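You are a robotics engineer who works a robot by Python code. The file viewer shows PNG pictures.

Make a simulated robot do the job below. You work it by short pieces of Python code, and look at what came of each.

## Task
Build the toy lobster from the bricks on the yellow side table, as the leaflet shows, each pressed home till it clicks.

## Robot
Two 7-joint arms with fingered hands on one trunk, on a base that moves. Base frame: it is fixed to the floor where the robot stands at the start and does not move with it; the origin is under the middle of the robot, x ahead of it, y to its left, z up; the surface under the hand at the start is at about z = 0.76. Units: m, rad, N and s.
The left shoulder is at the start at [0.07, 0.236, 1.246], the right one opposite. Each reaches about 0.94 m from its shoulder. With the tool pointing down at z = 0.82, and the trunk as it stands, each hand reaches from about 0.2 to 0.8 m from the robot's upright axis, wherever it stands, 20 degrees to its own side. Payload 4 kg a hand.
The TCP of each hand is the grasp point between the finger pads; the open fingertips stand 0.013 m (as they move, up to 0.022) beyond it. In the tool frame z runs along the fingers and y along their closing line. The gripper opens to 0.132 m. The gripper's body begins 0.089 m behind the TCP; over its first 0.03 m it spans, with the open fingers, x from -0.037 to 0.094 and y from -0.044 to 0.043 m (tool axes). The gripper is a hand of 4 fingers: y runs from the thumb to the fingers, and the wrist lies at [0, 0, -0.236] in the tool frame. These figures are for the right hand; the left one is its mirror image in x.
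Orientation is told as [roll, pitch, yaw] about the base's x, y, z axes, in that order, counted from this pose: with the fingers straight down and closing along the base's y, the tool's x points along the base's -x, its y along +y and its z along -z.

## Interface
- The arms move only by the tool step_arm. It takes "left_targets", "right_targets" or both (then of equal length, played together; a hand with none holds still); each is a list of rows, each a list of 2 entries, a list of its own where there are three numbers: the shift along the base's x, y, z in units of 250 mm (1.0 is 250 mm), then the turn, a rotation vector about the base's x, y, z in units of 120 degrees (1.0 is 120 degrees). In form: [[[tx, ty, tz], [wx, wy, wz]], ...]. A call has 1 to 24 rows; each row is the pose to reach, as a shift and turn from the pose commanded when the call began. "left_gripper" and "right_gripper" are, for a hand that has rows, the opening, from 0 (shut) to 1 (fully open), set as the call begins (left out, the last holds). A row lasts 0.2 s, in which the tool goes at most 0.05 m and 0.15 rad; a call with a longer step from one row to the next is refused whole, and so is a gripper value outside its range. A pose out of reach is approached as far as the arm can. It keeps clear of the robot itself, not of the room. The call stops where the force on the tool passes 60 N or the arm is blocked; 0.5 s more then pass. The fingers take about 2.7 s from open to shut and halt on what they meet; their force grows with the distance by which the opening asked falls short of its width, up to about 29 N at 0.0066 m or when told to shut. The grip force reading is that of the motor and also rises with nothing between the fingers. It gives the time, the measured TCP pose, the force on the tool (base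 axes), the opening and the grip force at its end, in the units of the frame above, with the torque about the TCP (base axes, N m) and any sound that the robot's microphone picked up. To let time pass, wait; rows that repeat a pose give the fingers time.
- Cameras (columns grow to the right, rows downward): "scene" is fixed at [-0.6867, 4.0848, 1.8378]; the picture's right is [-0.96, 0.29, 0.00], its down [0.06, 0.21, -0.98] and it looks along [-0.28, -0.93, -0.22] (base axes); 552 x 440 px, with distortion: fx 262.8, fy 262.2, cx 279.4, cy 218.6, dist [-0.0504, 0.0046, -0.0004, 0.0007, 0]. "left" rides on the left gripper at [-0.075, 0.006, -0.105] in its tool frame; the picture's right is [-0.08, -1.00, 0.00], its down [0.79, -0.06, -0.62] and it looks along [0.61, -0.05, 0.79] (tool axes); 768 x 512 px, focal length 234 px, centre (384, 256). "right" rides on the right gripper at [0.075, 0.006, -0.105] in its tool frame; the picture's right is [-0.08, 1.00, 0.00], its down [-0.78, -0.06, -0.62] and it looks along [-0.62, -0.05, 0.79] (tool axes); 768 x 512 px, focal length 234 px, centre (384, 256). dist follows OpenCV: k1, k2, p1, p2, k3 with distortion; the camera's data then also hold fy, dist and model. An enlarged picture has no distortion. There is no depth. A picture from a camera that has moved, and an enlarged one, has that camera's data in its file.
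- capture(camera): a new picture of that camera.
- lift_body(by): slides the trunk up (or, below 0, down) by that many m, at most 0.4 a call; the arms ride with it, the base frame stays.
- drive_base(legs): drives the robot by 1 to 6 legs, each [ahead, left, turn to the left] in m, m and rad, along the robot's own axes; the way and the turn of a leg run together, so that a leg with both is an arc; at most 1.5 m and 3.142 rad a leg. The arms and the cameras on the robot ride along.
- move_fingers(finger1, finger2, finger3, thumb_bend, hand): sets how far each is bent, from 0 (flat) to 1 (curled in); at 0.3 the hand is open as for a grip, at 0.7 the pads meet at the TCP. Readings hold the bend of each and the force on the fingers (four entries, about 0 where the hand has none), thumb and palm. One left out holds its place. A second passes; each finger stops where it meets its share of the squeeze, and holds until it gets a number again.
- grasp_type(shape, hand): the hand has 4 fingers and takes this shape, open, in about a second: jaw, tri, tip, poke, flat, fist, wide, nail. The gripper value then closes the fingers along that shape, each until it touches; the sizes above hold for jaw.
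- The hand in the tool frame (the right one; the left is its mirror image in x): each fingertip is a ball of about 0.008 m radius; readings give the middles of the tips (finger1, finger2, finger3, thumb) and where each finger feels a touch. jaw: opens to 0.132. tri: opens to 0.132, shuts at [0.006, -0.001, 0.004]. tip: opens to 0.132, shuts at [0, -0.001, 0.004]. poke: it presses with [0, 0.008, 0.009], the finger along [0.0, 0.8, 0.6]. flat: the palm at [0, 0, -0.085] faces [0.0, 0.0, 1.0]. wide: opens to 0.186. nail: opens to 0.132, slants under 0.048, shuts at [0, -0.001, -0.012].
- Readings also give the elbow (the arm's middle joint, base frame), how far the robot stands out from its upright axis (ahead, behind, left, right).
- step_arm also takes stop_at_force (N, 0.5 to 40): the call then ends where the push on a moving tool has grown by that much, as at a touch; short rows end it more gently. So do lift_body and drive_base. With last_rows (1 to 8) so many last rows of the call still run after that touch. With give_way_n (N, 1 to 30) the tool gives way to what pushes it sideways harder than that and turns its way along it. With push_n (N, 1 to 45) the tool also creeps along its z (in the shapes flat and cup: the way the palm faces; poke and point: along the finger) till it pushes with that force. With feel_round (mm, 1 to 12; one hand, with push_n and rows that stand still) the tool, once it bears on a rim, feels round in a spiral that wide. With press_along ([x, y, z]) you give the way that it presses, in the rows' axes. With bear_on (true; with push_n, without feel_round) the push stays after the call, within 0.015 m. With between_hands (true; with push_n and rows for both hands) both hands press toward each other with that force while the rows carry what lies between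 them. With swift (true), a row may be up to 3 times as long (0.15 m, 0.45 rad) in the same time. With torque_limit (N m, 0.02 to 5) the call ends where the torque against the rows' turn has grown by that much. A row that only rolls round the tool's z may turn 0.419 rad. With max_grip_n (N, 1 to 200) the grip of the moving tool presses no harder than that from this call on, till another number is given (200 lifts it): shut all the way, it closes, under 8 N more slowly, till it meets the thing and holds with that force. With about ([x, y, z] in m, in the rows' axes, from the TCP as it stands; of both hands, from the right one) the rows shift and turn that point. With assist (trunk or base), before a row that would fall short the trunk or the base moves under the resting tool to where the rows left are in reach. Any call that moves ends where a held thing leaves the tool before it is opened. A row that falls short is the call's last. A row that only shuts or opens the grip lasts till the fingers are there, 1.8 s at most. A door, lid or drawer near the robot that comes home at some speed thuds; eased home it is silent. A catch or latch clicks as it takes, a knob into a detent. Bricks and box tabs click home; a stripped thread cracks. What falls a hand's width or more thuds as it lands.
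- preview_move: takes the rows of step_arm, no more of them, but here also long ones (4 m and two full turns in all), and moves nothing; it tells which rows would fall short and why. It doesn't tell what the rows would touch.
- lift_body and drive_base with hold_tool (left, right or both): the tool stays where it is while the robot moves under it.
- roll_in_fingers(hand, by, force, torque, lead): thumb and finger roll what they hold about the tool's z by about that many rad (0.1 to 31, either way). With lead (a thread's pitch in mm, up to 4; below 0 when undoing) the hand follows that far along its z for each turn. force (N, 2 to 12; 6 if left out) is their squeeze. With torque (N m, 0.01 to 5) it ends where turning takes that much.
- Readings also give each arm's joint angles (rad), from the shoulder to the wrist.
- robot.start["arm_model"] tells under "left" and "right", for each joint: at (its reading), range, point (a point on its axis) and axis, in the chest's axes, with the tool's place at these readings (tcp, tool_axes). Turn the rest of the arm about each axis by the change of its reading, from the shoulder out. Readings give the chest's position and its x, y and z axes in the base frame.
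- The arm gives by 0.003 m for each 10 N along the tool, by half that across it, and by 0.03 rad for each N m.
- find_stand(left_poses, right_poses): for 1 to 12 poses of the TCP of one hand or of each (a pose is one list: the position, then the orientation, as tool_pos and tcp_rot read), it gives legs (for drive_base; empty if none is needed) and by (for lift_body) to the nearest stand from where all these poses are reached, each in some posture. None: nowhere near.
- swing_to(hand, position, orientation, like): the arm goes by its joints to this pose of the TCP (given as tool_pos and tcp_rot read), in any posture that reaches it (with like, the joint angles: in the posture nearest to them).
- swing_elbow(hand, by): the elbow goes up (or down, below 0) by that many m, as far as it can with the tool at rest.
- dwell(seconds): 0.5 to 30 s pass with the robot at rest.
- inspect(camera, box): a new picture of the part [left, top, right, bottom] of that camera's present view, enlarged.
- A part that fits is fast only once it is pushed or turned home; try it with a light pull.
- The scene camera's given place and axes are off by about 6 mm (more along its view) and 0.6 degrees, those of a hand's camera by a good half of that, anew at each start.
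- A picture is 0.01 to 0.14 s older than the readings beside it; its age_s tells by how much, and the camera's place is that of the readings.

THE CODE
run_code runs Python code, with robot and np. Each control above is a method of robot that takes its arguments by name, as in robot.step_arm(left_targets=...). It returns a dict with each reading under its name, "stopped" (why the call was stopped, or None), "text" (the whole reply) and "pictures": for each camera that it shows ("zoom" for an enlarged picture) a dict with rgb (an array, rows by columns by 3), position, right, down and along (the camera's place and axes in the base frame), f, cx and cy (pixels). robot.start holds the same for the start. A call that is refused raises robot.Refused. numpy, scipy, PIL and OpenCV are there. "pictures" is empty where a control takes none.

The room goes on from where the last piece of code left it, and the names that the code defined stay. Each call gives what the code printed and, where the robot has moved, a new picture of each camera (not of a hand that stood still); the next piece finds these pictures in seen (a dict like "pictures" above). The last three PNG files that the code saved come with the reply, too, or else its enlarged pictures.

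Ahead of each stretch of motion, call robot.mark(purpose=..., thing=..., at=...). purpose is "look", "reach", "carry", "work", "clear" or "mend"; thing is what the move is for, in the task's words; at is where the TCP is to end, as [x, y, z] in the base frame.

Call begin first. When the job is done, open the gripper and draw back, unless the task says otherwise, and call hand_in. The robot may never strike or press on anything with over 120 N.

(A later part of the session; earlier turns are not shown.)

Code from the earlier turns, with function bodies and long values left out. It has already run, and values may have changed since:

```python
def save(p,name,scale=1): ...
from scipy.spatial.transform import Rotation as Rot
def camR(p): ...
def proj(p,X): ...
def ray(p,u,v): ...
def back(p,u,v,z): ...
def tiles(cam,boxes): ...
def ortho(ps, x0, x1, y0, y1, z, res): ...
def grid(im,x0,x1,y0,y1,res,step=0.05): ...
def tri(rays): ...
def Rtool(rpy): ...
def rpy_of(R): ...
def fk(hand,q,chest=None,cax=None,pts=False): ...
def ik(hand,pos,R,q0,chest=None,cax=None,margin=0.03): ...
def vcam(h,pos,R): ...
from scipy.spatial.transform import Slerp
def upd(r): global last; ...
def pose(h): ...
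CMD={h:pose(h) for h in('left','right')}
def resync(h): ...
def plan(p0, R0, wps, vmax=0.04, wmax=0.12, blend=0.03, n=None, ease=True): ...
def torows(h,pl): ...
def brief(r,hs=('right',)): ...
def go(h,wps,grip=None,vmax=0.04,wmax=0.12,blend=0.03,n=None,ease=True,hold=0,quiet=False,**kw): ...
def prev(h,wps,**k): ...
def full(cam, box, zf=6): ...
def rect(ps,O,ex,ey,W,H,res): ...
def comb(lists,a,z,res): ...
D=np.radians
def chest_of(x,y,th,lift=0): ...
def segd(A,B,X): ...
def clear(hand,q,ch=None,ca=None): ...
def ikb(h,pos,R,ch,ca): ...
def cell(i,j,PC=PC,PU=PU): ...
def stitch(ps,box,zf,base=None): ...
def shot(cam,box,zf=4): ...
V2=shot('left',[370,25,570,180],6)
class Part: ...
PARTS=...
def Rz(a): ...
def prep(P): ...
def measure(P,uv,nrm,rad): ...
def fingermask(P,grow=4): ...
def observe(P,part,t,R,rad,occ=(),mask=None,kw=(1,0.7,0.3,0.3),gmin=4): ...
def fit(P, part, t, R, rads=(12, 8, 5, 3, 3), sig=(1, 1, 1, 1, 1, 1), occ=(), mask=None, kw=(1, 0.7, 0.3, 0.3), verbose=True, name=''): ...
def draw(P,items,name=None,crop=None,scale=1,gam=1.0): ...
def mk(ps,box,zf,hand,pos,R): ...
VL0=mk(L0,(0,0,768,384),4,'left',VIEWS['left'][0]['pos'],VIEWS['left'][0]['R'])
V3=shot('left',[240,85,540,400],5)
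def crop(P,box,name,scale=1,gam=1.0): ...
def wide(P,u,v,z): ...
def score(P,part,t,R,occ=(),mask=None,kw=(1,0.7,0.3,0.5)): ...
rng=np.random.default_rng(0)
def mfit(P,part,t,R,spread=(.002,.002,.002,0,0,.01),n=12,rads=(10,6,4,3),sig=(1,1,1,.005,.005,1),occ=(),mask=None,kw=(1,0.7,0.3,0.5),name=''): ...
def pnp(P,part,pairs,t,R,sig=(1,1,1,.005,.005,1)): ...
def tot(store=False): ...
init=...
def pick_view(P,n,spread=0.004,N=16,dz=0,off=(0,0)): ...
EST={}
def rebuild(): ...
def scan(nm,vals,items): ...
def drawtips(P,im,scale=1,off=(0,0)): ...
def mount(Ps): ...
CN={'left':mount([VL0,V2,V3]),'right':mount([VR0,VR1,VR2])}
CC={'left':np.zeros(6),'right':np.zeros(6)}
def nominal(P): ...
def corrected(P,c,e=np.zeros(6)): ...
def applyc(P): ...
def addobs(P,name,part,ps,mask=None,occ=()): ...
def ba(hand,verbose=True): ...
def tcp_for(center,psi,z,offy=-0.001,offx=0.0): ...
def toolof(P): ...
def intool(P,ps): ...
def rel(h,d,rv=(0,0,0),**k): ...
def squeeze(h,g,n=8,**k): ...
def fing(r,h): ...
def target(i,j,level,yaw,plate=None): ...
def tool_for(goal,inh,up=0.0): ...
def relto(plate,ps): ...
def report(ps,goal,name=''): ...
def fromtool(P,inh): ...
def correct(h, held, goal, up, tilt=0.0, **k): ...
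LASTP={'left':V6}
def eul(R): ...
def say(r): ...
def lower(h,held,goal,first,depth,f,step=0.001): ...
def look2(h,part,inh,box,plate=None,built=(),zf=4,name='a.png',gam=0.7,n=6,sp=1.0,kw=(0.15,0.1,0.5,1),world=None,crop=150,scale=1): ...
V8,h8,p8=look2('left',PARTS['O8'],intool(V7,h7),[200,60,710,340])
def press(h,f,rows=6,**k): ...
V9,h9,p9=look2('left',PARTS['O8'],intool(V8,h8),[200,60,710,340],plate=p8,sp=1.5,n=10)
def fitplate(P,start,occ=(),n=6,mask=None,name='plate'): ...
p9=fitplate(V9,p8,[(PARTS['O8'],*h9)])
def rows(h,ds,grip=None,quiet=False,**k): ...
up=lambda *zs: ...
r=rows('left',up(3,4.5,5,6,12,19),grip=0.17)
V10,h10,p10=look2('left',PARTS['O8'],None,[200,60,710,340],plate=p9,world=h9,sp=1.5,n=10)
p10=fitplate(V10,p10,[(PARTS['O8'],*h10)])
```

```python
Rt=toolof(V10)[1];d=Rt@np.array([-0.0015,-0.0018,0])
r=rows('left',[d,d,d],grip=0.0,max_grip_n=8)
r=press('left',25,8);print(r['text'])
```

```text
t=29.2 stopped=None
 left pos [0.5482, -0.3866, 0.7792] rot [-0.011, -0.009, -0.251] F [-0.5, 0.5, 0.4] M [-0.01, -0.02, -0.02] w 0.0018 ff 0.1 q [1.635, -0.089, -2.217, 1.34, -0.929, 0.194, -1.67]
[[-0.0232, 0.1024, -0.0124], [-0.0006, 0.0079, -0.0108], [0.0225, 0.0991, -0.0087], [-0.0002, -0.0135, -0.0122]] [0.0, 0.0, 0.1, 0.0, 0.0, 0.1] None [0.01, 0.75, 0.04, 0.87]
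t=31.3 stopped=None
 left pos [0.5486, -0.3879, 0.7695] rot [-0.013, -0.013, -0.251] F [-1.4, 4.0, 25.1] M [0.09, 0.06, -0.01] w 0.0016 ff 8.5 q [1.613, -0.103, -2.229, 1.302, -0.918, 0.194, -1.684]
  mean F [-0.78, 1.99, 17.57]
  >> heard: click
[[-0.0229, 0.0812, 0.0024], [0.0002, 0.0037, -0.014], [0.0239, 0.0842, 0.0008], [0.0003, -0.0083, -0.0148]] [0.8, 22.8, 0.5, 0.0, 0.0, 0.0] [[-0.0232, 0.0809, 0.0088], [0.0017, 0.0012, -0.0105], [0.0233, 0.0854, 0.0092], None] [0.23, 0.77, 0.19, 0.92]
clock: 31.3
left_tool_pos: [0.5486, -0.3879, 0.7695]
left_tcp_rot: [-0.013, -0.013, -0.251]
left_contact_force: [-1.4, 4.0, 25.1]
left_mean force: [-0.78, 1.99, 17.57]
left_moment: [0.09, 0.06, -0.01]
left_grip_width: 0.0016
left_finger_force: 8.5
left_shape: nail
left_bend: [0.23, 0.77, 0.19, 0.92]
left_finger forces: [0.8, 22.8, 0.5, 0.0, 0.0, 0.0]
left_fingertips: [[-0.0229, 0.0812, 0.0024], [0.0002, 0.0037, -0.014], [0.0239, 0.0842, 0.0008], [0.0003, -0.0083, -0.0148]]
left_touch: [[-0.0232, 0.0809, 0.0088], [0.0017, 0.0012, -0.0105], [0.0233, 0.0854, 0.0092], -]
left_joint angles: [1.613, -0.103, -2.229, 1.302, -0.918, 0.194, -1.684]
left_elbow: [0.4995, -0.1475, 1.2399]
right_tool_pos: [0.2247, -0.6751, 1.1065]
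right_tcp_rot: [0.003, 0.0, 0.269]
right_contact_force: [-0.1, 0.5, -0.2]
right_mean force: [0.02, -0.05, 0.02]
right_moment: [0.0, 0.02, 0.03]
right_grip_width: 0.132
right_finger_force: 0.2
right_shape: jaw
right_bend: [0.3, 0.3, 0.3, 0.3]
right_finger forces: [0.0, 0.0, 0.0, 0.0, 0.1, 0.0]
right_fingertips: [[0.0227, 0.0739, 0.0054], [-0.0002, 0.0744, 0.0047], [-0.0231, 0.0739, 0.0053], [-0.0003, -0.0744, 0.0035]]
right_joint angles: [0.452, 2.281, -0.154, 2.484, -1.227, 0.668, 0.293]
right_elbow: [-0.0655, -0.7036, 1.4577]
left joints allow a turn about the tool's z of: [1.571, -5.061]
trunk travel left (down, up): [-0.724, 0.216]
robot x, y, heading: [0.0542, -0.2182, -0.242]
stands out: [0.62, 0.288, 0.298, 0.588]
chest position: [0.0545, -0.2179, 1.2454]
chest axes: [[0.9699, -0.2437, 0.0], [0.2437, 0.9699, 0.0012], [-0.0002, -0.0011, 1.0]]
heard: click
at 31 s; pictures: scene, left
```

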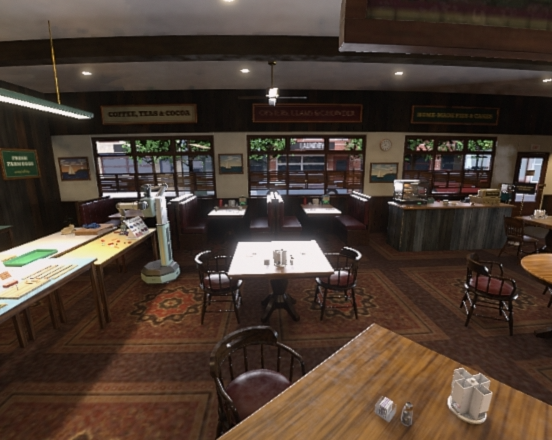

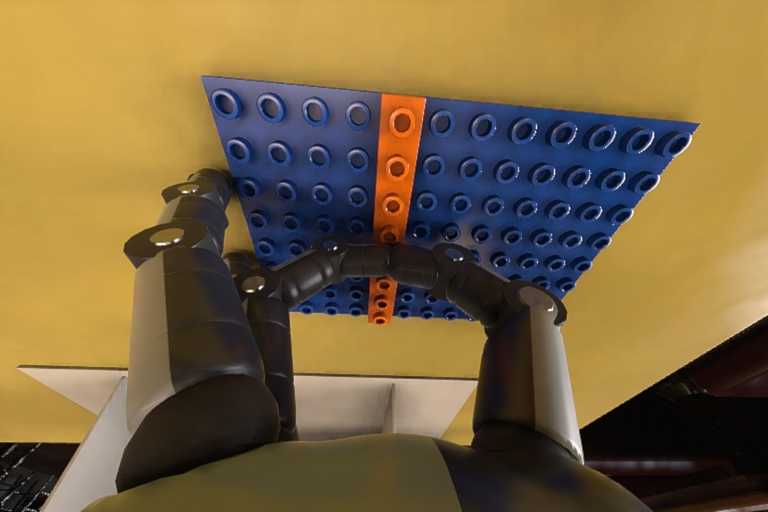

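```python
V11,h11,p11=look2('left',PARTS['O8'],None,[195,60,710,340],plate=p9,world=target(7,3.5,0,-90,p9),sp=1.5,n=10)
p11=fitplate(V11,p11,[(PARTS['O8'],*h11)])
report(h11,target(7,3.5,0,-90,p11))
# places of the other parts with the corrected left camera
applyc(VL0);applyc(V2)
for n in('O6b','tail','S22a','S22b','B22','e1','e2'):
    k=init[n][0];ps=EST[n]
    EST[n]=mfit(VL0,PARTS[k],np.array([ps[0][0],ps[0][1],0.7597]),ps[1],spread=(.003,.003,0,0,0,.02),n=8,rads=(12,8,5,3),sig=(1,1,.0005,.002,.002,1),name=n)
print(wide(applyc(dict(V3,**{})),200,16,0.770))
```

```text
held scores [154, 154, 154, 153, 117, 97, 69, 62]
held pos [ 549.4  -389.91  766.08] rpy deg [  0.73  -0.09 -14.19] n 362 med [0.78, None, 0.43, 0.4] sd [0.13 0.11 0.21 0.64 0.24 0.07]
plate scores [1199, 396, 394, 377]
plate pos [ 543.41 -413.24  759.52] rpy deg [-0.   -0.09 75.8 ] n 2133 med [2.03, None, 0.34, 0.5] sd [0.02 0.02 0.03 0.03 0.04 0.02]
in tool [ 0.79 -0.77  4.45] [-178.46   -0.51  179.77]
plate scores [1205, 1205]
plate pos [ 543.4  -413.24  759.51] rpy deg [-0.   -0.08 75.81] n 2142 med [2.39, None, 0.33, 0.52] sd [0.02 0.02 0.03 0.03 0.04 0.02]
 off in goal axes mm [0.1  0.1  0.33] turn deg [ 0.65 -0.09  0.01] | world mm [0.12 0.07 0.33]
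O6b scores [191, 185, 177, 166, 114, 113, 85, 69]
O6b pos [464.18 354.87 760.01] rpy deg [-3.0000e-02  1.0000e-02  1.3292e+02] n 396 med [0.31, 0.37, 1.6, 1.74] sd [0.25 0.47 0.49 0.11 0.11 0.14]
tail scores [178, 178, 128, 109, 52, 41, 37, 31]
tail pos [587.73 183.   759.91] rpy deg [ 2.00e-02  1.00e-02 -5.56e+01] n 278 med [0.27, 0.24, 0.2, 0.29] sd [0.09 0.2  0.47 0.11 0.11 0.28]
S22a scores [151, 151, 151, 151, 67, 66, 59, 23]
S22a pos [ 476.36 -242.87  759.48] rpy deg [-0.0000e+00 -2.0000e-02 -1.3492e+02] n 224 med [0.18, 0.26, 0.47, 0.26] sd [0.17 0.38 0.49 0.11 0.11 0.6 ]
S22b scores [139, 139, 139, 139, 139, 120, 56, 54]
S22b pos [518.86  82.49 759.77] rpy deg [-1.000e-02 -0.000e+00  5.686e+01] n 196 med [0.15, 0.2, 0.47, 0.23] sd [0.12 0.13 0.49 0.11 0.11 0.5 ]
B22 scores [133, 133, 133, 133, 133, 133, 133, 133]
B22 pos [343.16 196.48 759.44] rpy deg [3.000e-02 2.000e-02 4.502e+01] n 238 med [0.3, 0.09, 0.42, 0.42] sd [0.34 0.28 0.49 0.11 0.11 0.71]
e1 scores [69, 69, 69, 68, 68, 20, 17, 8]
e1 pos [495.29 233.44 759.69] rpy deg [ 0.02  0.01 -8.31] n 105 med [0.28, 0.33, 0.84, 0.79] sd [0.17 0.34 0.5  0.11 0.11 5.46]
e2 scores [72, 72, 72, 72, 72, 21, 20, 19]
e2 pos [405.86 194.74 759.67] rpy deg [ 1.000e-02  2.000e-02 -3.169e+01] n 105 med [0.15, 0.52, 0.67, 0.48] sd [0.3  0.32 0.5  0.11 0.11 7.83]
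[ 0.60951644 -0.07330642  0.77      ]
at 31 s; pictures: a.png
```

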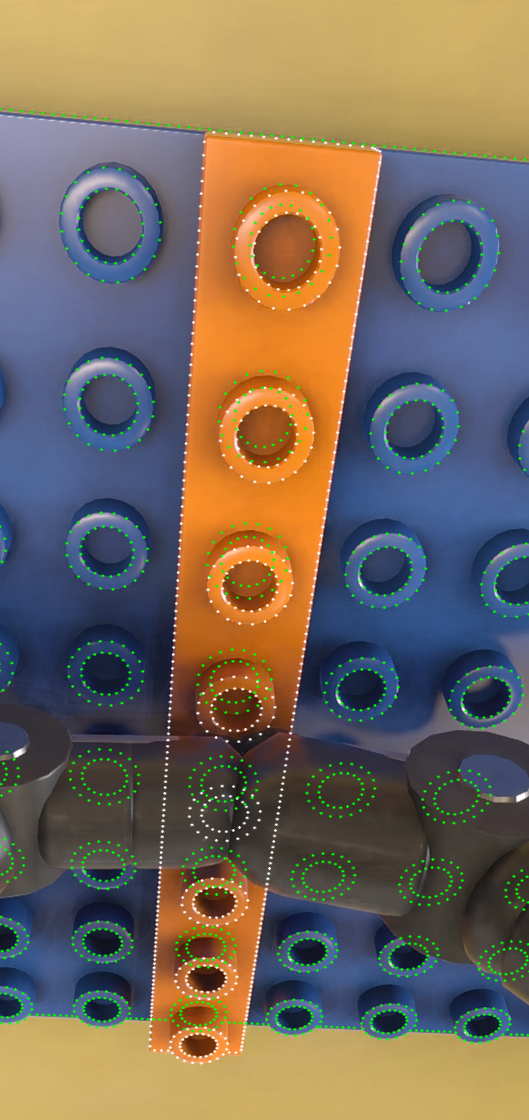

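```python
HPL=0.0064;ZT=0.7595;PLATE=p11
BUILT={'O8':('O8',7,3.5,0,-90)}
def built(plate=None): return [(PARTS[k],*target(i,j,l,y,plate)) for k,i,j,l,y in BUILT.values()]
def slerpR(A,B,s): return Slerp([0,1],Rot.from_matrix([A,B]))(s).as_matrix()
def travel(h,p,R,lift=0.03,zmid=None,drop=0.012,grip=None,via=(),vmax=0.04,hold=1,**k):
    p0,R0=CMD[h];a=p0+[0,0,lift];b=np.array(p,float)+[0,0,drop]
    pts=[a]+[np.array(v,float) for v in via]
    if zmid is not None and not via: pts.append(np.r_[((a+b)/2)[:2],zmid])
    pts.append(b);L=np.r_[0,np.cumsum([np.linalg.norm(pts[i+1]-pts[i]) for i in range(len(pts)-1)])];L=L/max(L[-1],1e-9)
    w=[(q,slerpR(R0,R,s)) for q,s in zip(pts,L)]+[(np.array(p,float),R)]
    t=prev(h,w,vmax=vmax)
    if not t.startswith('every'): print(t);raise RuntimeError('short')
    return go(h,w,grip=grip,vmax=vmax,hold=hold,**k)
def seepart(h,k,ps,zf=4,name='a.png',n=10,spread=0.003,margin=35,gam=0.75):
    C=vcam(h,*pose(h));uv=proj(C,PARTS[k].verts@ps[1].T+ps[0]);lo=uv.min(0)-margin;hi=uv.max(0)+margin
    P=applyc(shot(h,[lo[0],lo[1],hi[0],hi[1]],zf));LASTP[h]=P
    fm=fingermask(P) if k!='eye' else None
    f_=mfit(P,PARTS[k],np.r_[ps[0][:2],ZT],ps[1],spread=(spread,spread,0.0005,0,0,.02),n=n,rads=(20,12,7,4),sig=(1,1,.002,.003,.003,1),mask=fm,kw=(1,0.5,0.5,1),name=k)
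    ih=intool(P,f_);print('in tool',np.round(ih[0]*1e3,2),eul(ih[1]))
    if name: draw(P,[(PARTS[k],*f_)],name,gam=gam)
    return P,f_
EST['O6a']=(np.array([0.6135,-0.066,ZT]),Rz(D(60)))
robot.mark(purpose='reach',thing='orange 1x6 plate',at=[0.6135,-0.066,0.7585])
p,R=tcp_for(EST['O6a'][0],D(60),0.778,offy=-0.002)
r=travel('left',p,R,lift=0.035,zmid=0.81,grip=0.22)
V12,f12=seepart('left','O6',EST['O6a'],n=14)
```

```text
t=34.7 stopped=None
 left pos [0.6122, -0.0648, 0.7687] rot [0.001, 0.007, 1.049] F [0.6, -0.6, 1.1] M [0.0, -0.01, 0.01] w 0.0285 ff 0.2 q [1.593, 0.768, -2.15, 1.684, -1.004, -0.04, -0.946]
O6 scores [243, 243, 243, 243, 185, 162, 154, 145]
O6 pos [610.41 -65.79 759.78] rpy deg [-1.000e-02 -1.200e-01  5.967e+01] n 342 med [0.53, 1.94, 0.46, 0.48] sd [0.06 0.11 0.18 0.15 0.16 0.07]
in tool [3.07 1.07 9.52] [-179.92    0.57 -179.46]
at 35 s; pictures: scene, left, a.png
```

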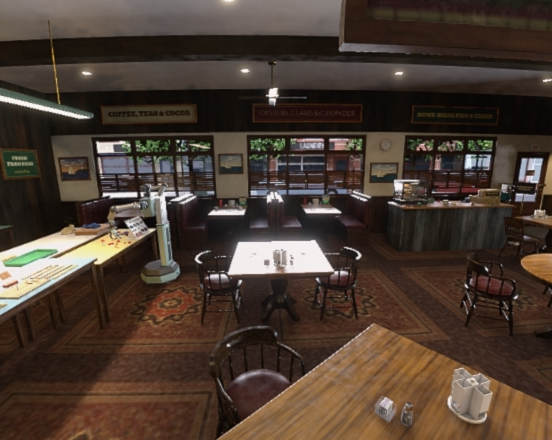

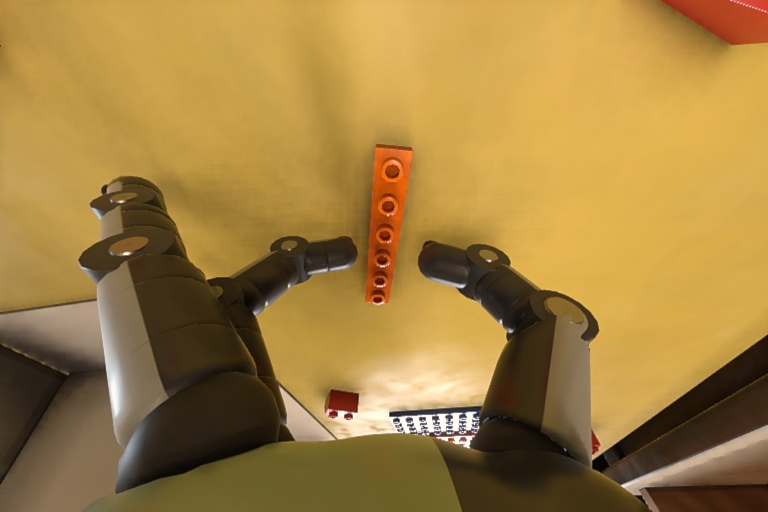

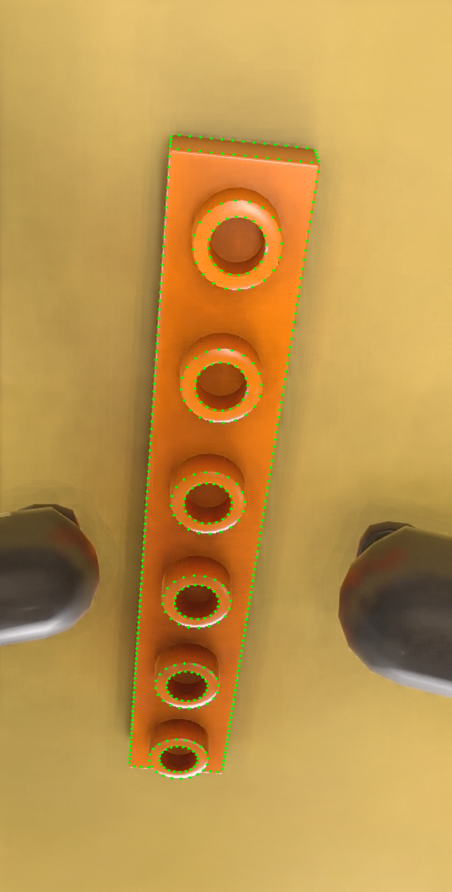

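```python
def press(h,f,rows_=6,**k):
    p0,R0=CMD[h]
    r=upd(robot.step_arm(**{h+'_targets':[[[0,0,0],[0,0,0]]]*rows_},push_n=f,**k));resync(h)
    F=np.array(r[h+'_contact_force']);CMD[h]=(CMD[h][0]-F*[0.00015,0.00015,0.00037],R0)
    brief(r,(h,));print('  mean F',r.get(h+'_mean force'));say(r);fing(r,h);return r
def center_on(h,P,ps,want,yawoff=0.0,n=3,symm=180,**k):
    # bring the tool so that the part lies at 'want' in the tool frame; sideways first, then down
    tp_,Rt=toolof(P);psi=rpy_of(Rt)[2];yw=Rot.from_matrix(ps[1]).as_euler('xyz')[2]+yawoff
    dy=((yw-psi+D(symm/2))%D(symm)-D(symm/2)) if symm else 0.0
    Rn=Rtool((0,0,psi+dy));d=ps[0]-Rn@np.array(want)-tp_;dR=Rn@Rt.T
    print('shift',np.round(d*1e3,2),'turn',np.round(np.degrees(Rot.from_matrix(dR).as_rotvec()),2))
    p,R=CMD[h]
    return go(h,[(p+d*[1,1,0.45],dR@R),(p+d,dR@R)],vmax=0.012,blend=0.004,**k)
r=center_on('left',V12,f12,(0,-0.0018,-0.0011))
r=squeeze('left',0.0,8)
robot.mark(purpose='carry',thing='orange 1x6 plate',at=[0.541,-0.417,0.768])
r=rel('left',[0,0,0.03],vmax=0.008);fing(r,'left')
def inhand(h,k,guess,box=(300,70,480,345),zf=5,name='a.png',n=14,kw=(0.3,0.2,0.5,1),sp=1.0):
    P=applyc(shot(h,box,zf));LASTP[h]=P
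    f_=mfit(P,PARTS[k],*fromtool(P,guess),rads=(16,10,5,3),spread=np.array((.0012,.0012,.0015,.015,.015,.01))*sp,sig=(1,1,1,.04,.04,1),mask=fingermask(P) if k!='eye' else None,n=n,kw=kw,name='held')
    ih=intool(P,f_);print('in tool',np.round(ih[0]*1e3,2),eul(ih[1]))
    if name: draw(P,[(PARTS[k],*f_,(255,255,255))],name,gam=0.7)
    return ih
IH=inhand('left','O6',(np.array([0,-0.003,0.001]),np.diag([-1.,1,-1])),box=(310,110,470,325))
```

```text
shift [ -4.03  -1.3  -10.6 ] turn [ 0.43 -0.15 -0.54]
t=35.7 stopped=None
 left pos [0.6092, -0.0657, 0.7586] rot [0.003, -0.001, 1.042] F [-0.9, -0.9, -0.1] M [-0.02, 0.0, -0.02] w 0.0285 ff 0.0 q [1.571, 0.754, -2.155, 1.679, -0.991, -0.059, -0.946]
t=37.4 stopped=None
 left pos [0.6083, -0.0669, 0.7586] rot [0.005, -0.001, 1.042] F [-0.2, 0.8, 2.8] M [0.09, 0.1, -0.01] w 0.0094 ff 5.5 q [1.573, 0.754, -2.155, 1.681, -0.995, -0.058, -0.944]
[0.0, 0.0107, -0.0108] [-0.0003, -0.017, -0.0133] [0.6, 4.2, 0.7, 0.0, 4.6, 0.1] ['left_touch: [[-0.0231, 0.0974, 0.0009], [0.0, 0.0051, -0.0065], [0.0232, 0.0975, -0.0001], [0.0003, -0.0099, -0.0063]]']
t=39.0 stopped=None
 left pos [0.6092, -0.0643, 0.7877] rot [0.003, -0.001, 1.042] F [0.3, 0.9, -0.2] M [-0.01, 0.02, 0.02] w 0.0073 ff 8.5 q [1.628, 0.787, -2.135, 1.733, -1.051, -0.042, -0.929]
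[[-0.023, 0.0785, 0.0027], [-0.0003, 0.0098, -0.0104], [0.0223, 0.0787, 0.0028], [0.0, -0.0162, -0.0119]] [0.1, 6.9, 0.0, 0.1, 7.0, 0.0] [None, [-0.0005, 0.0051, -0.0026], None, [0.0005, -0.0095, -0.0029]] [0.26, 0.73, 0.26, 0.56]
held scores [142, 140, 140, 140, 140, 139, 138, 138]
held pos [612.18 -65.32 787.73] rpy deg [-0.26 -0.08 59.69] n 318 med [0.39, 0.56, 0.4, 0.73] sd [0.09 0.16 0.22 0.3  0.43 0.08]
in tool [-0.26 -3.42  1.02] [1.7966e+02 5.0000e-02 1.7986e+02]
at 39 s; pictures: scene, left, a.png
```

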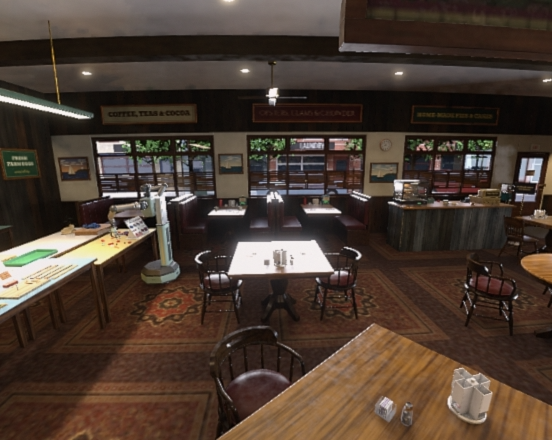

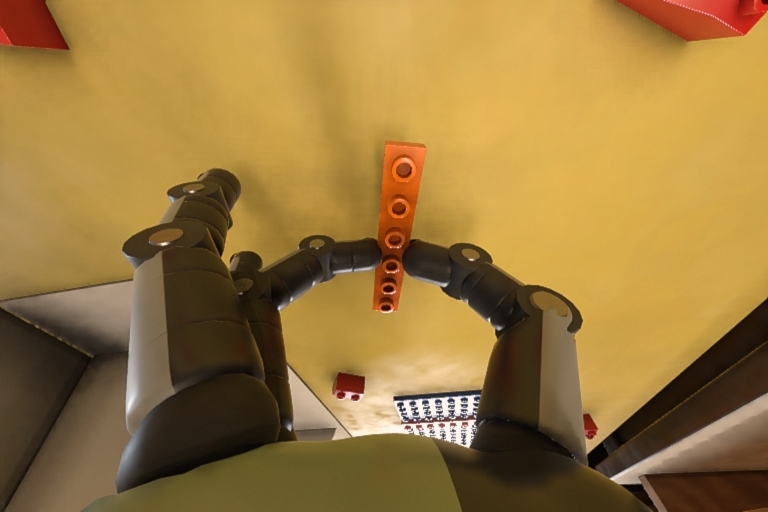

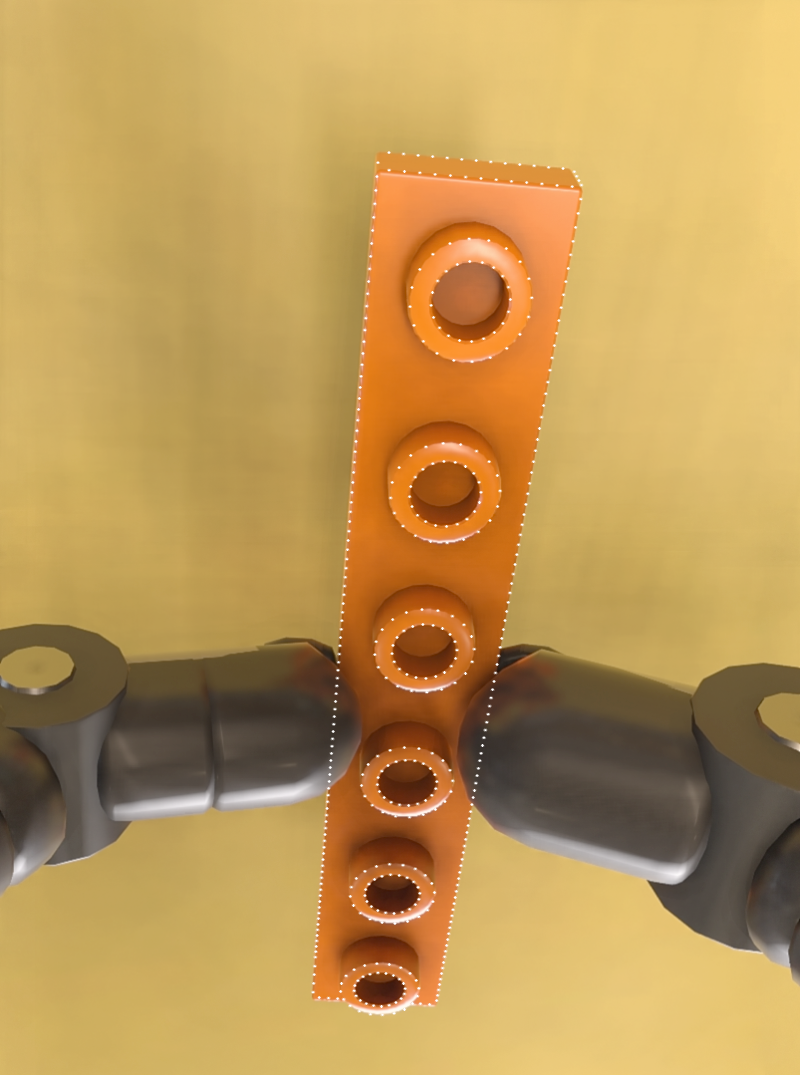

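```python
def toolray(h,u,v):
    c=CC[h];C=Rot.from_rotvec(c[3:]).as_matrix().T@CN[h][1];o=CN[h][0]+CN[h][1].T@c[:3]
    d=np.array([(u-384)/234.44,(v-256)/234.44,1])@C;return o,d
def onx(h,u,v,x):
    o,d=toolray(h,u,v);return o+d*(x-o[0])/d[0]
for nm,u,v,x in(('DIP',316.5,243.5,-0.0095),('PIP',243,286,-0.0105),('thumbIP',471,254,-0.011),('thumbMP',552,303,-0.012),('f1 DIP',191,191,-0.0325),('f1 PIP',166,238,-0.0335)):
    print(nm,np.round(onx('left',u,v,x)*1e3,1))
for psi in(-14,166):
    g=target(5,3.5,0,-90 if psi<0 else 90);p,R=tool_for(g,IH,0.015)
    p0,R0=CMD['left'];print(prev('left',[((p0+p)/2+[0,0,.02],slerpR(R0,R,.5)),(p,R)]))
```

```text
DIP [ -9.5  30.5 -17.9]
PIP [-10.5  47.6 -45.6]
thumbIP [-11.  -35.4 -19.7]
thumbMP [-12.  -55.3 -46.1]
f1 DIP [-32.5  67.9 -25.1]
f1 PIP [-33.5  55.4 -53.2]
every row is in reach
left fingertips at the last pose, as now bent (base frame): [[0.583, -0.346, 0.769], [0.545, -0.407, 0.782], [0.539, -0.334, 0.77], [0.538, -0.432, 0.784]]
every row is in reach
left fingertips at the last pose, as now bent (base frame): [[0.5, -0.493, 0.769], [0.538, -0.433, 0.782], [0.544, -0.506, 0.769], [0.545, -0.408, 0.784]]
at 39 s; pictures: scene
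```

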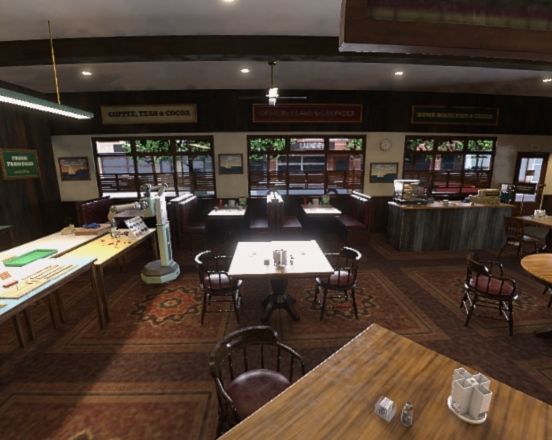

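```python
r=upd(robot.move_fingers(finger1=0.0,finger3=0.0,hand='left'));fing(r,'left')
CMD['left']=toolof(LASTP['left'])
g=target(5,3.5,0,90);p,R=tool_for(g,IH,0.014)
R=Rtool((0,0,rpy_of(R)[2]))
r=travel('left',p,R,lift=0.01,zmid=0.815,drop=0.015,vmax=0.035);fing(r,'left')
def look3(h,k,inh,goal,box=None,world=None,zf=4,name='a.png',n=8,sp=1.0,kw=(0.15,0.1,0.5,1),crop=150,scale=1,gam=0.7):
    global PLATE
    part=PARTS[k]
    if box is None:
        C=vcam(h,*pose(h));uv=proj(C,PARTS['plate'].verts@PLATE[1].T+PLATE[0]);lo=np.maximum(uv.min(0)-12,[100,0]);hi=np.minimum(uv.max(0)+12,[700,400])
        box=[min(lo[0],310),min(lo[1],150),max(hi[0],470),max(hi[1],320)]
    P=applyc(shot(h,box,zf));LASTP[h]=P;fm=fingermask(P)
    st=world if world is not None else fromtool(P,inh)
    hh=mfit(P,part,*st,rads=(9,6,4,3),spread=np.array((.0006,.0006,.0008,.01,.01,.005))*sp,sig=(1,1,1,.03,.03,1),mask=fm if k!='eye' else None,n=n,kw=kw,name='held')
    pp=fitplate(P,PLATE,[(part,*hh)]+built());PLATE=pp
    if name: draw(P,[(part,*hh,(255,255,255)),(PARTS['plate'],*pp)],name,gam=gam,crop=crop,scale=scale)
    ih=intool(P,hh);print('in tool',np.round(ih[0]*1e3,2),eul(ih[1]))
    G=target(*goal,pp);report(hh,G)
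    return hh,G,ih
GOAL=(5,3.5,0,90)
hh,G,IH=look3('left','O6',IH,GOAL)
```

```text
[[-0.0226, 0.0921, -0.0034], [-0.0003, 0.0098, -0.0104], [0.023, 0.0913, -0.0032], [0.0, -0.0162, -0.0119]] [0.0, 6.9, 0.0, 0.0, 7.0, 0.0] [None, [-0.0005, 0.0046, -0.0026], None, [0.001, -0.0094, -0.0036]] [0.12, 0.73, 0.12, 0.56]
t=44.3 stopped=None
 left pos [0.54, -0.4266, 0.7795] rot [0.0, 0.003, 2.891] F [-0.6, 0.3, 0.2] M [0.0, 0.01, 0.0] w 0.0973 ff 7.0 q [1.377, -0.127, -1.81, 1.065, -1.288, -0.072, 1.203]
[[-0.0234, 0.0932, -0.0053], [-0.0003, 0.0098, -0.0104], [0.0235, 0.0928, -0.0045], [0.0, -0.0162, -0.0119]] [0.1, 6.8, 0.0, 0.0, 6.8, 0.0] [None, [0.0005, 0.0051, -0.003], None, [0.0002, -0.0103, -0.0027]] [0.12, 0.73, 0.12, 0.56]
held scores [132, 132, 132, 132, 132, 132, 131, 131]
held pos [ 538.83 -423.84  778.42] rpy deg [  0.62   0.24 165.83] n 304 med [0.64, 0.48, 0.21, 0.4] sd [0.25 0.13 0.33 0.7  0.34 0.11]
plate scores [1065, 1065, 378, 354, 312]
plate pos [ 543.05 -411.47  759.09] rpy deg [2.00e-02 5.00e-02 7.58e+01] n 1891 med [0.7, None, 0.36, 0.43] sd [0.02 0.02 0.03 0.03 0.05 0.02]
in tool [-0.14 -3.31  1.25] [-1.7931e+02  5.0000e-02  1.7980e+02]
 off in goal axes mm [ 1.07  5.05 12.93] turn deg [0.57 0.26 0.03] | world mm [-2.26 -4.62 12.93]
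at 44 s; pictures: scene, left, a.png
```

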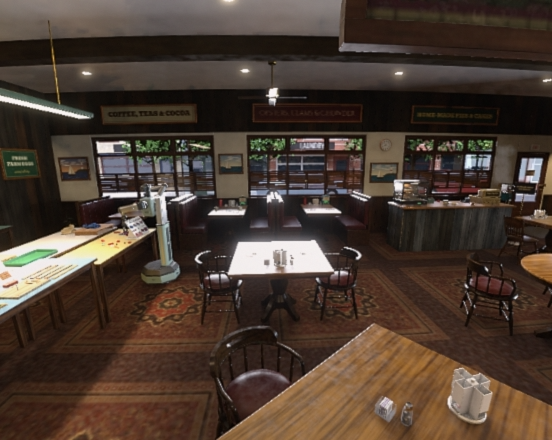

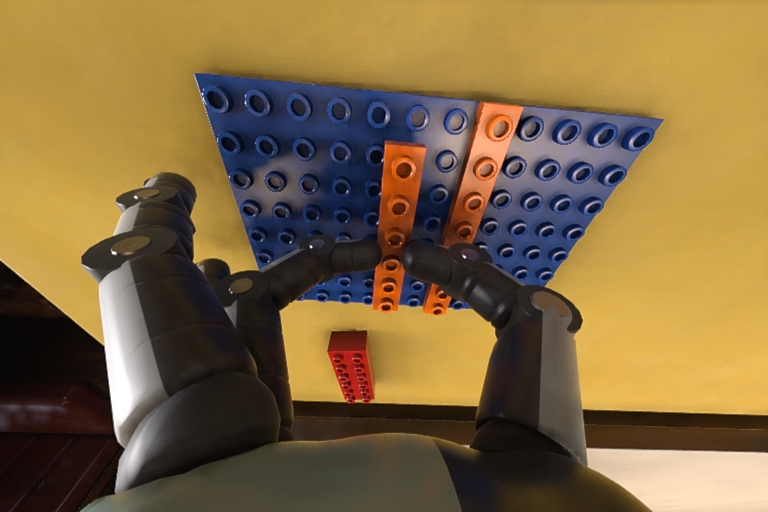

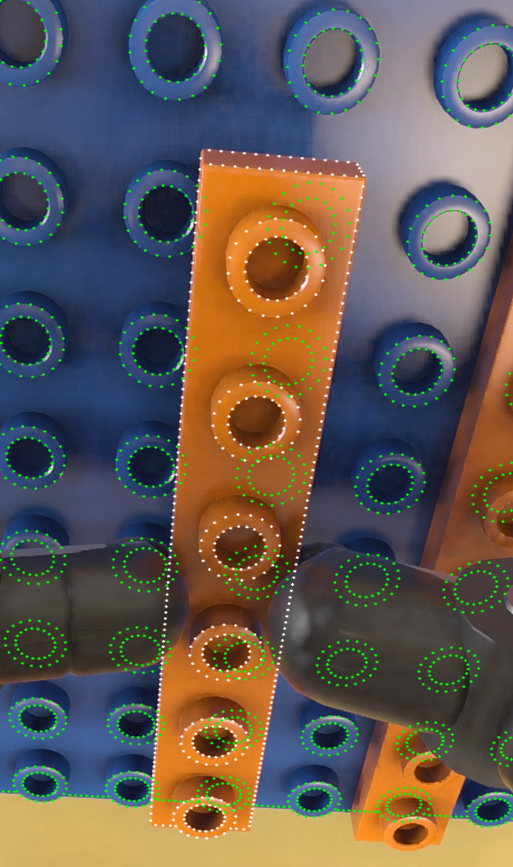

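```python
addobs(LASTP['left'],'plate2',PARTS['plate'],PLATE,fingermask(LASTP['left']),[(PARTS['O6'],*hh)]+built())
r=correct('left',hh,G,0.0065,n=2,hold=1)
hh,G,IH=look3('left','O6',IH,GOAL)
```

```text
shift mm [ 2.26  4.62 -6.43] turn deg [ 0.    0.   -0.03]
t=45.0 stopped=None
 left pos [0.5439, -0.4214, 0.7734] rot [0.0, 0.003, 2.891] F [0.3, 0.2, -0.3] M [-0.01, 0.0, 0.02] w 0.0973 ff 6.8 q [1.368, -0.117, -1.815, 1.065, -1.278, -0.075, 1.192]
held scores [132, 132, 132, 132, 132, 132, 132, 48]
held pos [ 540.39 -418.65  771.31] rpy deg [7.2000e-01 1.6000e-01 1.6584e+02] n 306 med [0.69, 0.28, 0.23, 0.46] sd [0.26 0.13 0.34 0.7  0.34 0.11]
plate scores [1050, 1050, 589, 326, 311]
plate pos [ 542.16 -410.72  758.38] rpy deg [7.000e-02 3.000e-02 7.588e+01] n 1879 med [0.42, None, 0.36, 0.45] sd [0.02 0.02 0.03 0.03 0.04 0.02]
in tool [-0.12 -3.3   1.26] [-1.7923e+02  6.0000e-02  1.7980e+02]
 off in goal axes mm [-0.21  0.13  6.52] turn deg [ 0.69  0.23 -0.04] | world mm [ 0.18 -0.17  6.52]
at 45 s; pictures: scene, left, a.png
```

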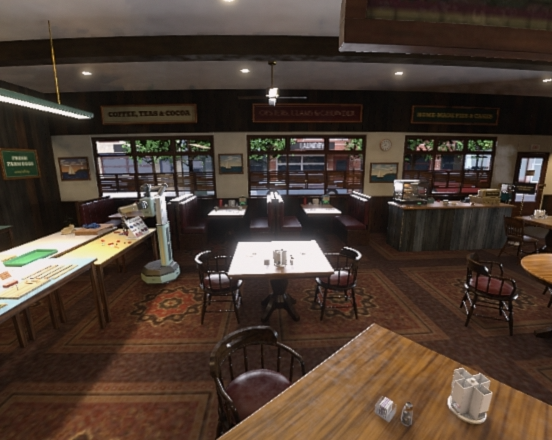

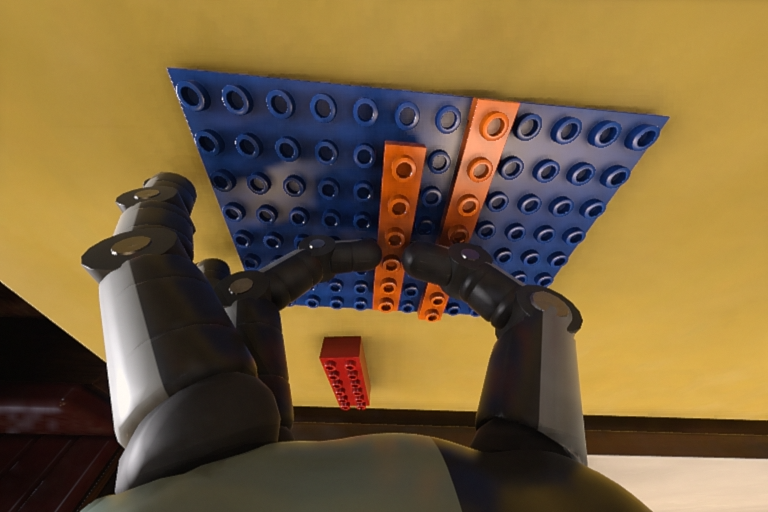

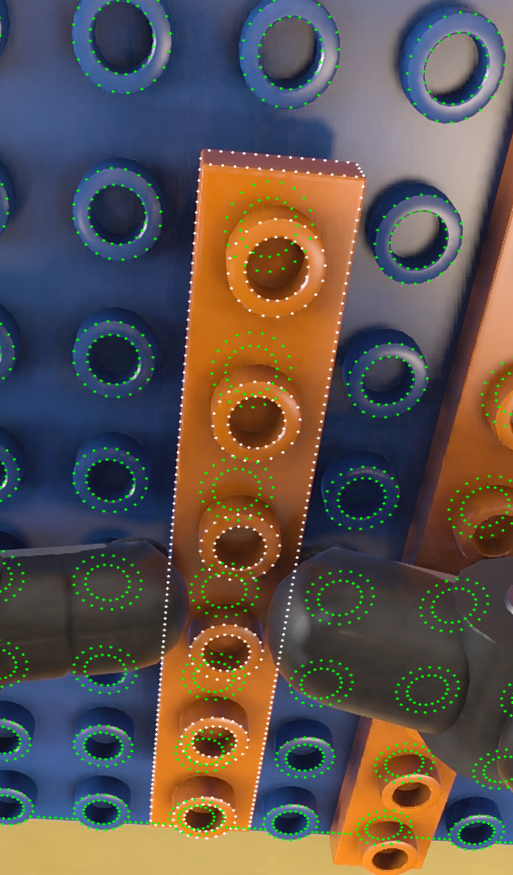

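```python
robot.mark(purpose='work',thing='orange 1x6 plate',at=[0.543,-0.421,0.769])
r=lower('left',hh,G,0.0055,-0.0015,4)
hh,G,IH=look3('left','O6',IH,GOAL)
```

```text
shift [-0.18  0.17 -1.02] rows 8
t=47.0 stopped=stopped in row 7 (left hand): the force on the tool changed by as much as was asked; the commanded pose now lies on the row's line, as far along as the tool got
 left pos [0.5421, -0.421, 0.7691] rot [0.0, 0.003, 2.891] F [-0.1, -1.5, 1.4] M [0.02, 0.01, 0.04] w 0.1014 ff 6.2 q [1.361, -0.119, -1.819, 1.059, -1.272, -0.079, 1.189]
[[-0.023, 0.0973, -0.009], [0.0, 0.0104, -0.0105], [0.0223, 0.0985, -0.0096], [0.0, -0.0162, -0.0119]] [0.1, 6.1, 0.0, 0.0, 6.3, 0.0] [None, [0.0003, 0.0049, -0.0029], None, [-0.0002, -0.0111, -0.0029]] [0.07, 0.73, 0.07, 0.56]
held scores [133, 133, 133, 132, 132, 131, 129, 51]
held pos [ 538.81 -419.03  768.85] rpy deg [ 2.2800e+00 -1.5000e-01  1.6575e+02] n 306 med [0.57, 0.44, 0.27, 0.42] sd [0.26 0.13 0.34 0.7  0.34 0.11]
plate scores [1084, 883, 689, 670, 624, 380, 283, 216]
plate pos [ 540.67 -411.19  759.37] rpy deg [ 0.19 -0.   75.73] n 1940 med [0.61, None, 0.35, 0.46] sd [0.02 0.02 0.03 0.03 0.04 0.02]
in tool [-0.15 -3.34  1.2 ] [-177.62    0.26  179.83]
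 off in goal axes mm [-0.1   0.06  3.09] turn deg [2.28 0.04 0.02] | world mm [ 0.09 -0.09  3.09]
at 47 s; pictures: scene, left, a.png
```

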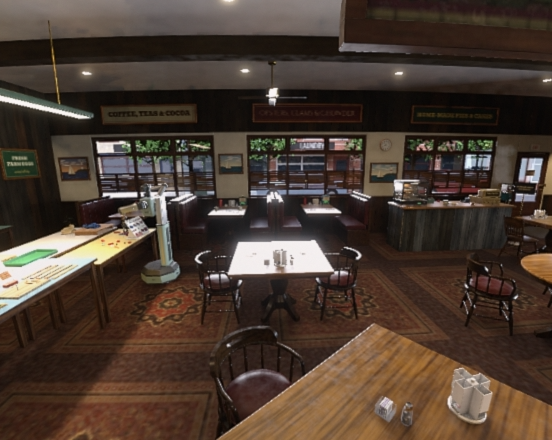

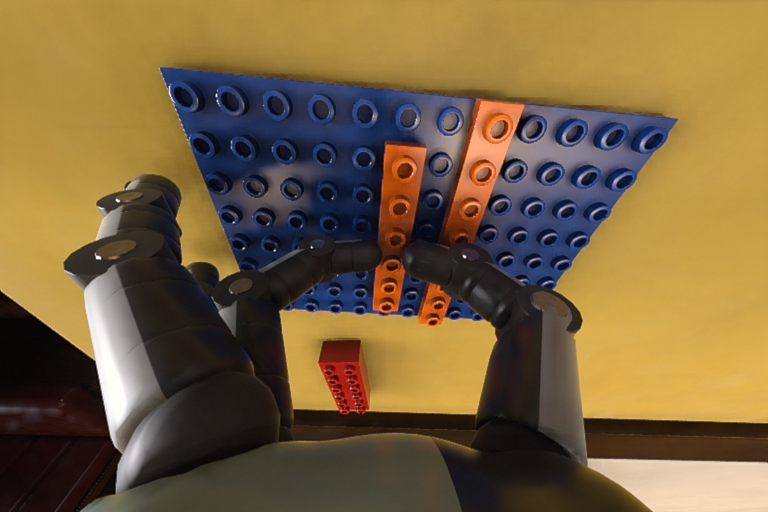

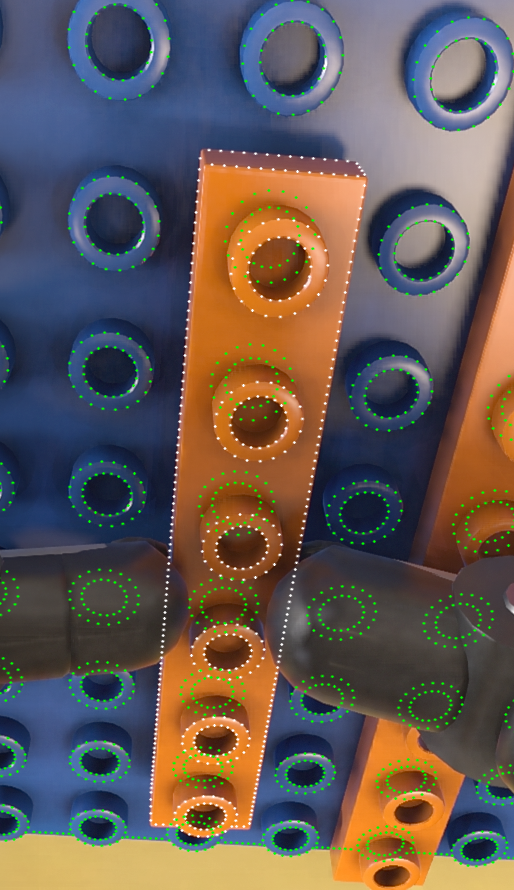

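```python
def toppress(h,k,goal,ih,opening,rise,f=25,at=(0,0),shut=0.02,nrows=8,lookbetween=True):
    r=rows(h,up(0,0.3,1.5,rise*0.6,rise),grip=opening)
    Rt=pose(h)[1];d=Rt@np.array([ih[0][0]+at[0],ih[0][1]+at[1]+0.001,0]);d[2]=0
    r=rows(h,[d*0.6,d,d],grip=shut)
    return r
r=toppress('left','O6',GOAL,IH,0.17,10.5)
hh,G,IH2=look3('left','O6',None,GOAL,world=hh,sp=1.5)
t_,R_=relto(G,hh)
if np.abs(t_[:2]).max()<0.0008 and t_[2]<0.0042:
    r=press('left',25,7)
    hh,G,IH2=look3('left','O6',None,GOAL,world=G,sp=1.5,name='b.png')
```

```text
t=49.8 stopped=None
 left pos [0.5417, -0.4217, 0.7802] rot [0.0, 0.003, 2.891] F [1.1, 0.7, -0.8] M [0.03, -0.01, 0.01] w 0.0226 ff 0.1 q [1.377, -0.11, -1.803, 1.084, -1.292, -0.079, 1.203]
[[-0.0231, 0.1036, -0.012], [0.0007, 0.0189, -0.0112], [0.023, 0.1017, -0.0122], [0.0006, -0.0207, -0.0116]] [0.0, 0.1, 0.1, 0.0, 0.0, 0.0] None [0.01, 0.69, 0.01, 0.52]
t=50.9 stopped=None
 left pos [0.5414, -0.4192, 0.7797] rot [0.0, 0.003, 2.891] F [0.0, 0.0, -0.8] M [0.01, 0.05, 0.03] w 0.0049 ff 0.1 q [1.377, -0.101, -1.801, 1.094, -1.292, -0.08, 1.204]
[[-0.0231, 0.1036, -0.012], [0.0003, 0.0104, -0.0107], [0.023, 0.1017, -0.0122], [0.0004, -0.013, -0.012]] [0.0, 0.0, 0.0, 0.0, 0.1, 0.0] None [0.01, 0.74, 0.01, 0.59]
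held scores [33, 31, 29, 26, 25, 24, 24, 22]
held pos [ 535.25 -419.14  769.62] rpy deg [  3.07  -0.58 165.56] n 113 med [1.3, 2.05, 1.01, 0.33] sd [0.49 0.25 0.76 1.3  0.77 0.18]
plate scores [389, 182, 177, 154, 149, 149, 144, 131]
plate pos [ 543.24 -406.78  759.79] rpy deg [3.000e-02 1.400e-01 7.576e+01] n 1396 med [1.08, None, 1.14, 1.09] sd [0.04 0.04 0.05 0.05 0.06 0.03]
in tool [-3.66  1.08 11.08] [-176.91    0.83  179.96]
 off in goal axes mm [4.7  5.97 3.39] turn deg [ 2.93 -0.56 -0.18] | world mm [-6.02 -4.62  3.4 ]
at 51 s; pictures: scene, left, a.png
```

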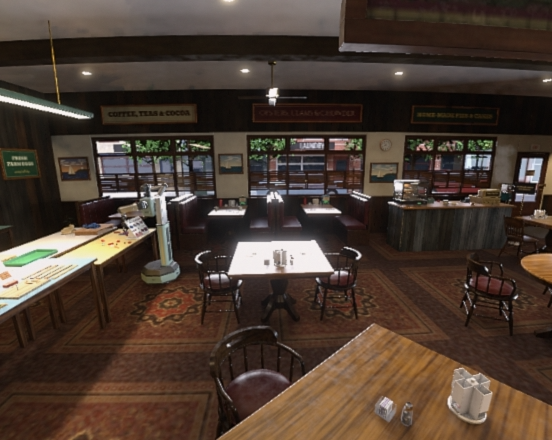

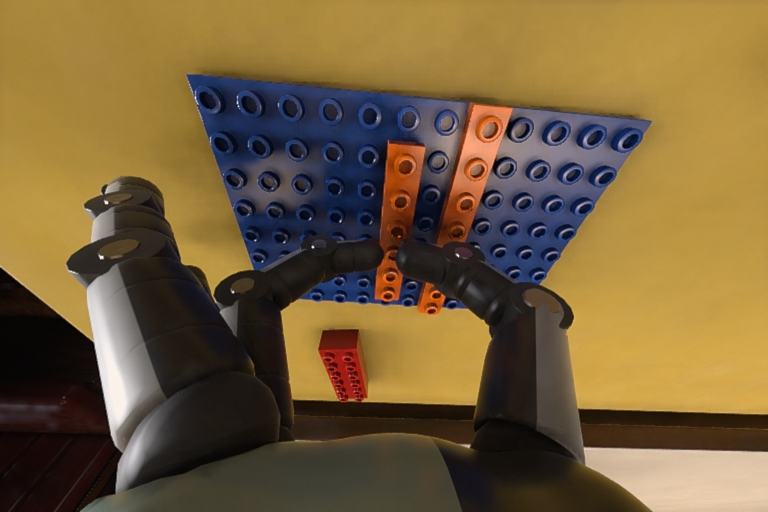

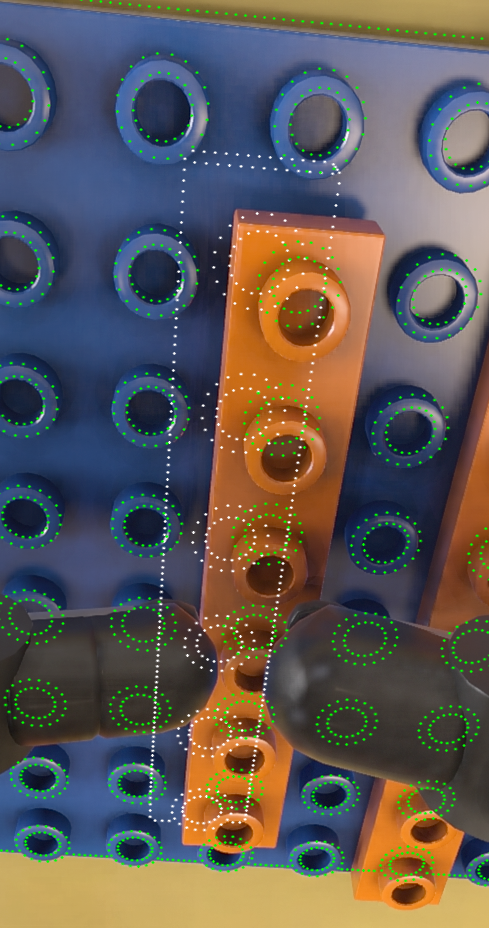

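```python
def fitplate(P,start,occ=(),n=14,mask=None,name='plate',occf=None):
    fm=fingermask(P) if mask is None else mask;pt=PARTS['plate'];res=[];kw=(0.15,0.1,0.5,1)
    def one(s,outline):
        if outline: s=fit(P,pt,*s,rads=(45,30,20,12,6),sig=(1,1,.001,.002,.002,1),mask=fm,occ=occ,kw=(1,0,0,0),verbose=False)
        f_=fit(P,pt,*s,rads=(12,7,4,3),sig=(1,1,1,.01,.01,1),mask=fm,occ=occ,kw=(0.3,0.1,0.5,1),verbose=False)
        sc=score(P,pt,*f_,occ,fm,kw);o=fit.last;q=float(np.median(np.abs(o['off'][(o['w']>0)&(o['K']>=2)])));res.append((sc,f_,q))
    one(start,False);one(start,True)
    for k in range(n):
        b=max(res,key=lambda a:a[0])
        if b[2]<0.62: break
        d=rng.normal(size=3)*[.0012,.0012,.0004];one((b[1][0]*[1,1,0]+[0,0,ZT]+d,Rz(Rot.from_matrix(b[1][1]).as_euler('xyz')[2])),k%2==1)
    res.sort(key=lambda a:-a[0]);print(name,'scores',[(round(a[0]),round(a[2],2)) for a in res[:4]])
    return fit(P,pt,*res[0][1],rads=(4,3),sig=(1,1,1,.02,.02,1),mask=fm,occ=occ,kw=(0.05,0,0.5,1),name=name)
def seated(h,k,goal,dz=0.0,P=None,name='a.png',zf=4,n=8,crop=150,scale=1,sp=1.0,kw=(0.15,0.1,0.5,1),box=None):
    global PLATE
    part=PARTS[k]
    if P is None:
        if box is None:
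            C=vcam(h,*pose(h));uv=proj(C,PARTS['plate'].verts@PLATE[1].T+PLATE[0]);lo=np.maximum(uv.min(0)-20,[100,0]);hi=np.minimum(uv.max(0)+20,[700,400])
            box=[min(lo[0],310),min(lo[1],150),max(hi[0],470),max(hi[1],320)]
        P=applyc(shot(h,box,zf));LASTP[h]=P
    G=target(*goal);PLATE=fitplate(P,PLATE,[(part,G[0]+[0,0,dz],G[1])]+built());G=target(*goal)
    hh=mfit(P,part,G[0]+[0,0,dz],G[1],rads=(9,6,4,3),spread=np.array((.0006,.0006,.001,.01,.01,.005))*sp,sig=(1,1,1,.03,.03,1),mask=fingermask(P) if k!='eye' else None,occ=built(),n=n,kw=kw,name=k)
    if name: draw(P,[(part,*hh,(255,255,255)),(PARTS['plate'],*PLATE)],name,gam=0.7,crop=crop,scale=scale)
    ih=intool(P,hh);print('in tool',np.round(ih[0]*1e3,2),eul(ih[1]));report(hh,G)
    return hh,G,ih
hh,G,IH2=seated('left','O6',GOAL,0.003,P=LASTP['left'])
```

```text
plate scores [(1070, 0.41), (1070, 0.41)]
plate pos [ 543.8  -407.19  759.34] rpy deg [7.000e-02 8.000e-02 7.556e+01] n 1895 med [0.97, None, 0.36, 0.42] sd [0.02 0.02 0.03 0.03 0.05 0.02]
O6 scores [123, 123, 118, 117, 117, 116, 116, 115]
O6 pos [ 541.89 -415.02  768.88] rpy deg [ 2.3900e+00 -1.1000e-01  1.6556e+02] n 330 med [0.39, 0.42, 0.29, 0.45] sd [0.29 0.14 0.41 0.77 0.38 0.11]
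in tool [ 1.74 -4.57 11.84] [-177.59    0.36  179.96]
 off in goal axes mm [-0.09  0.07  3.12] turn deg [ 2.31 -0.03  0.  ] | world mm [ 0.07 -0.09  3.12]
at 51 s; pictures: a.png
```

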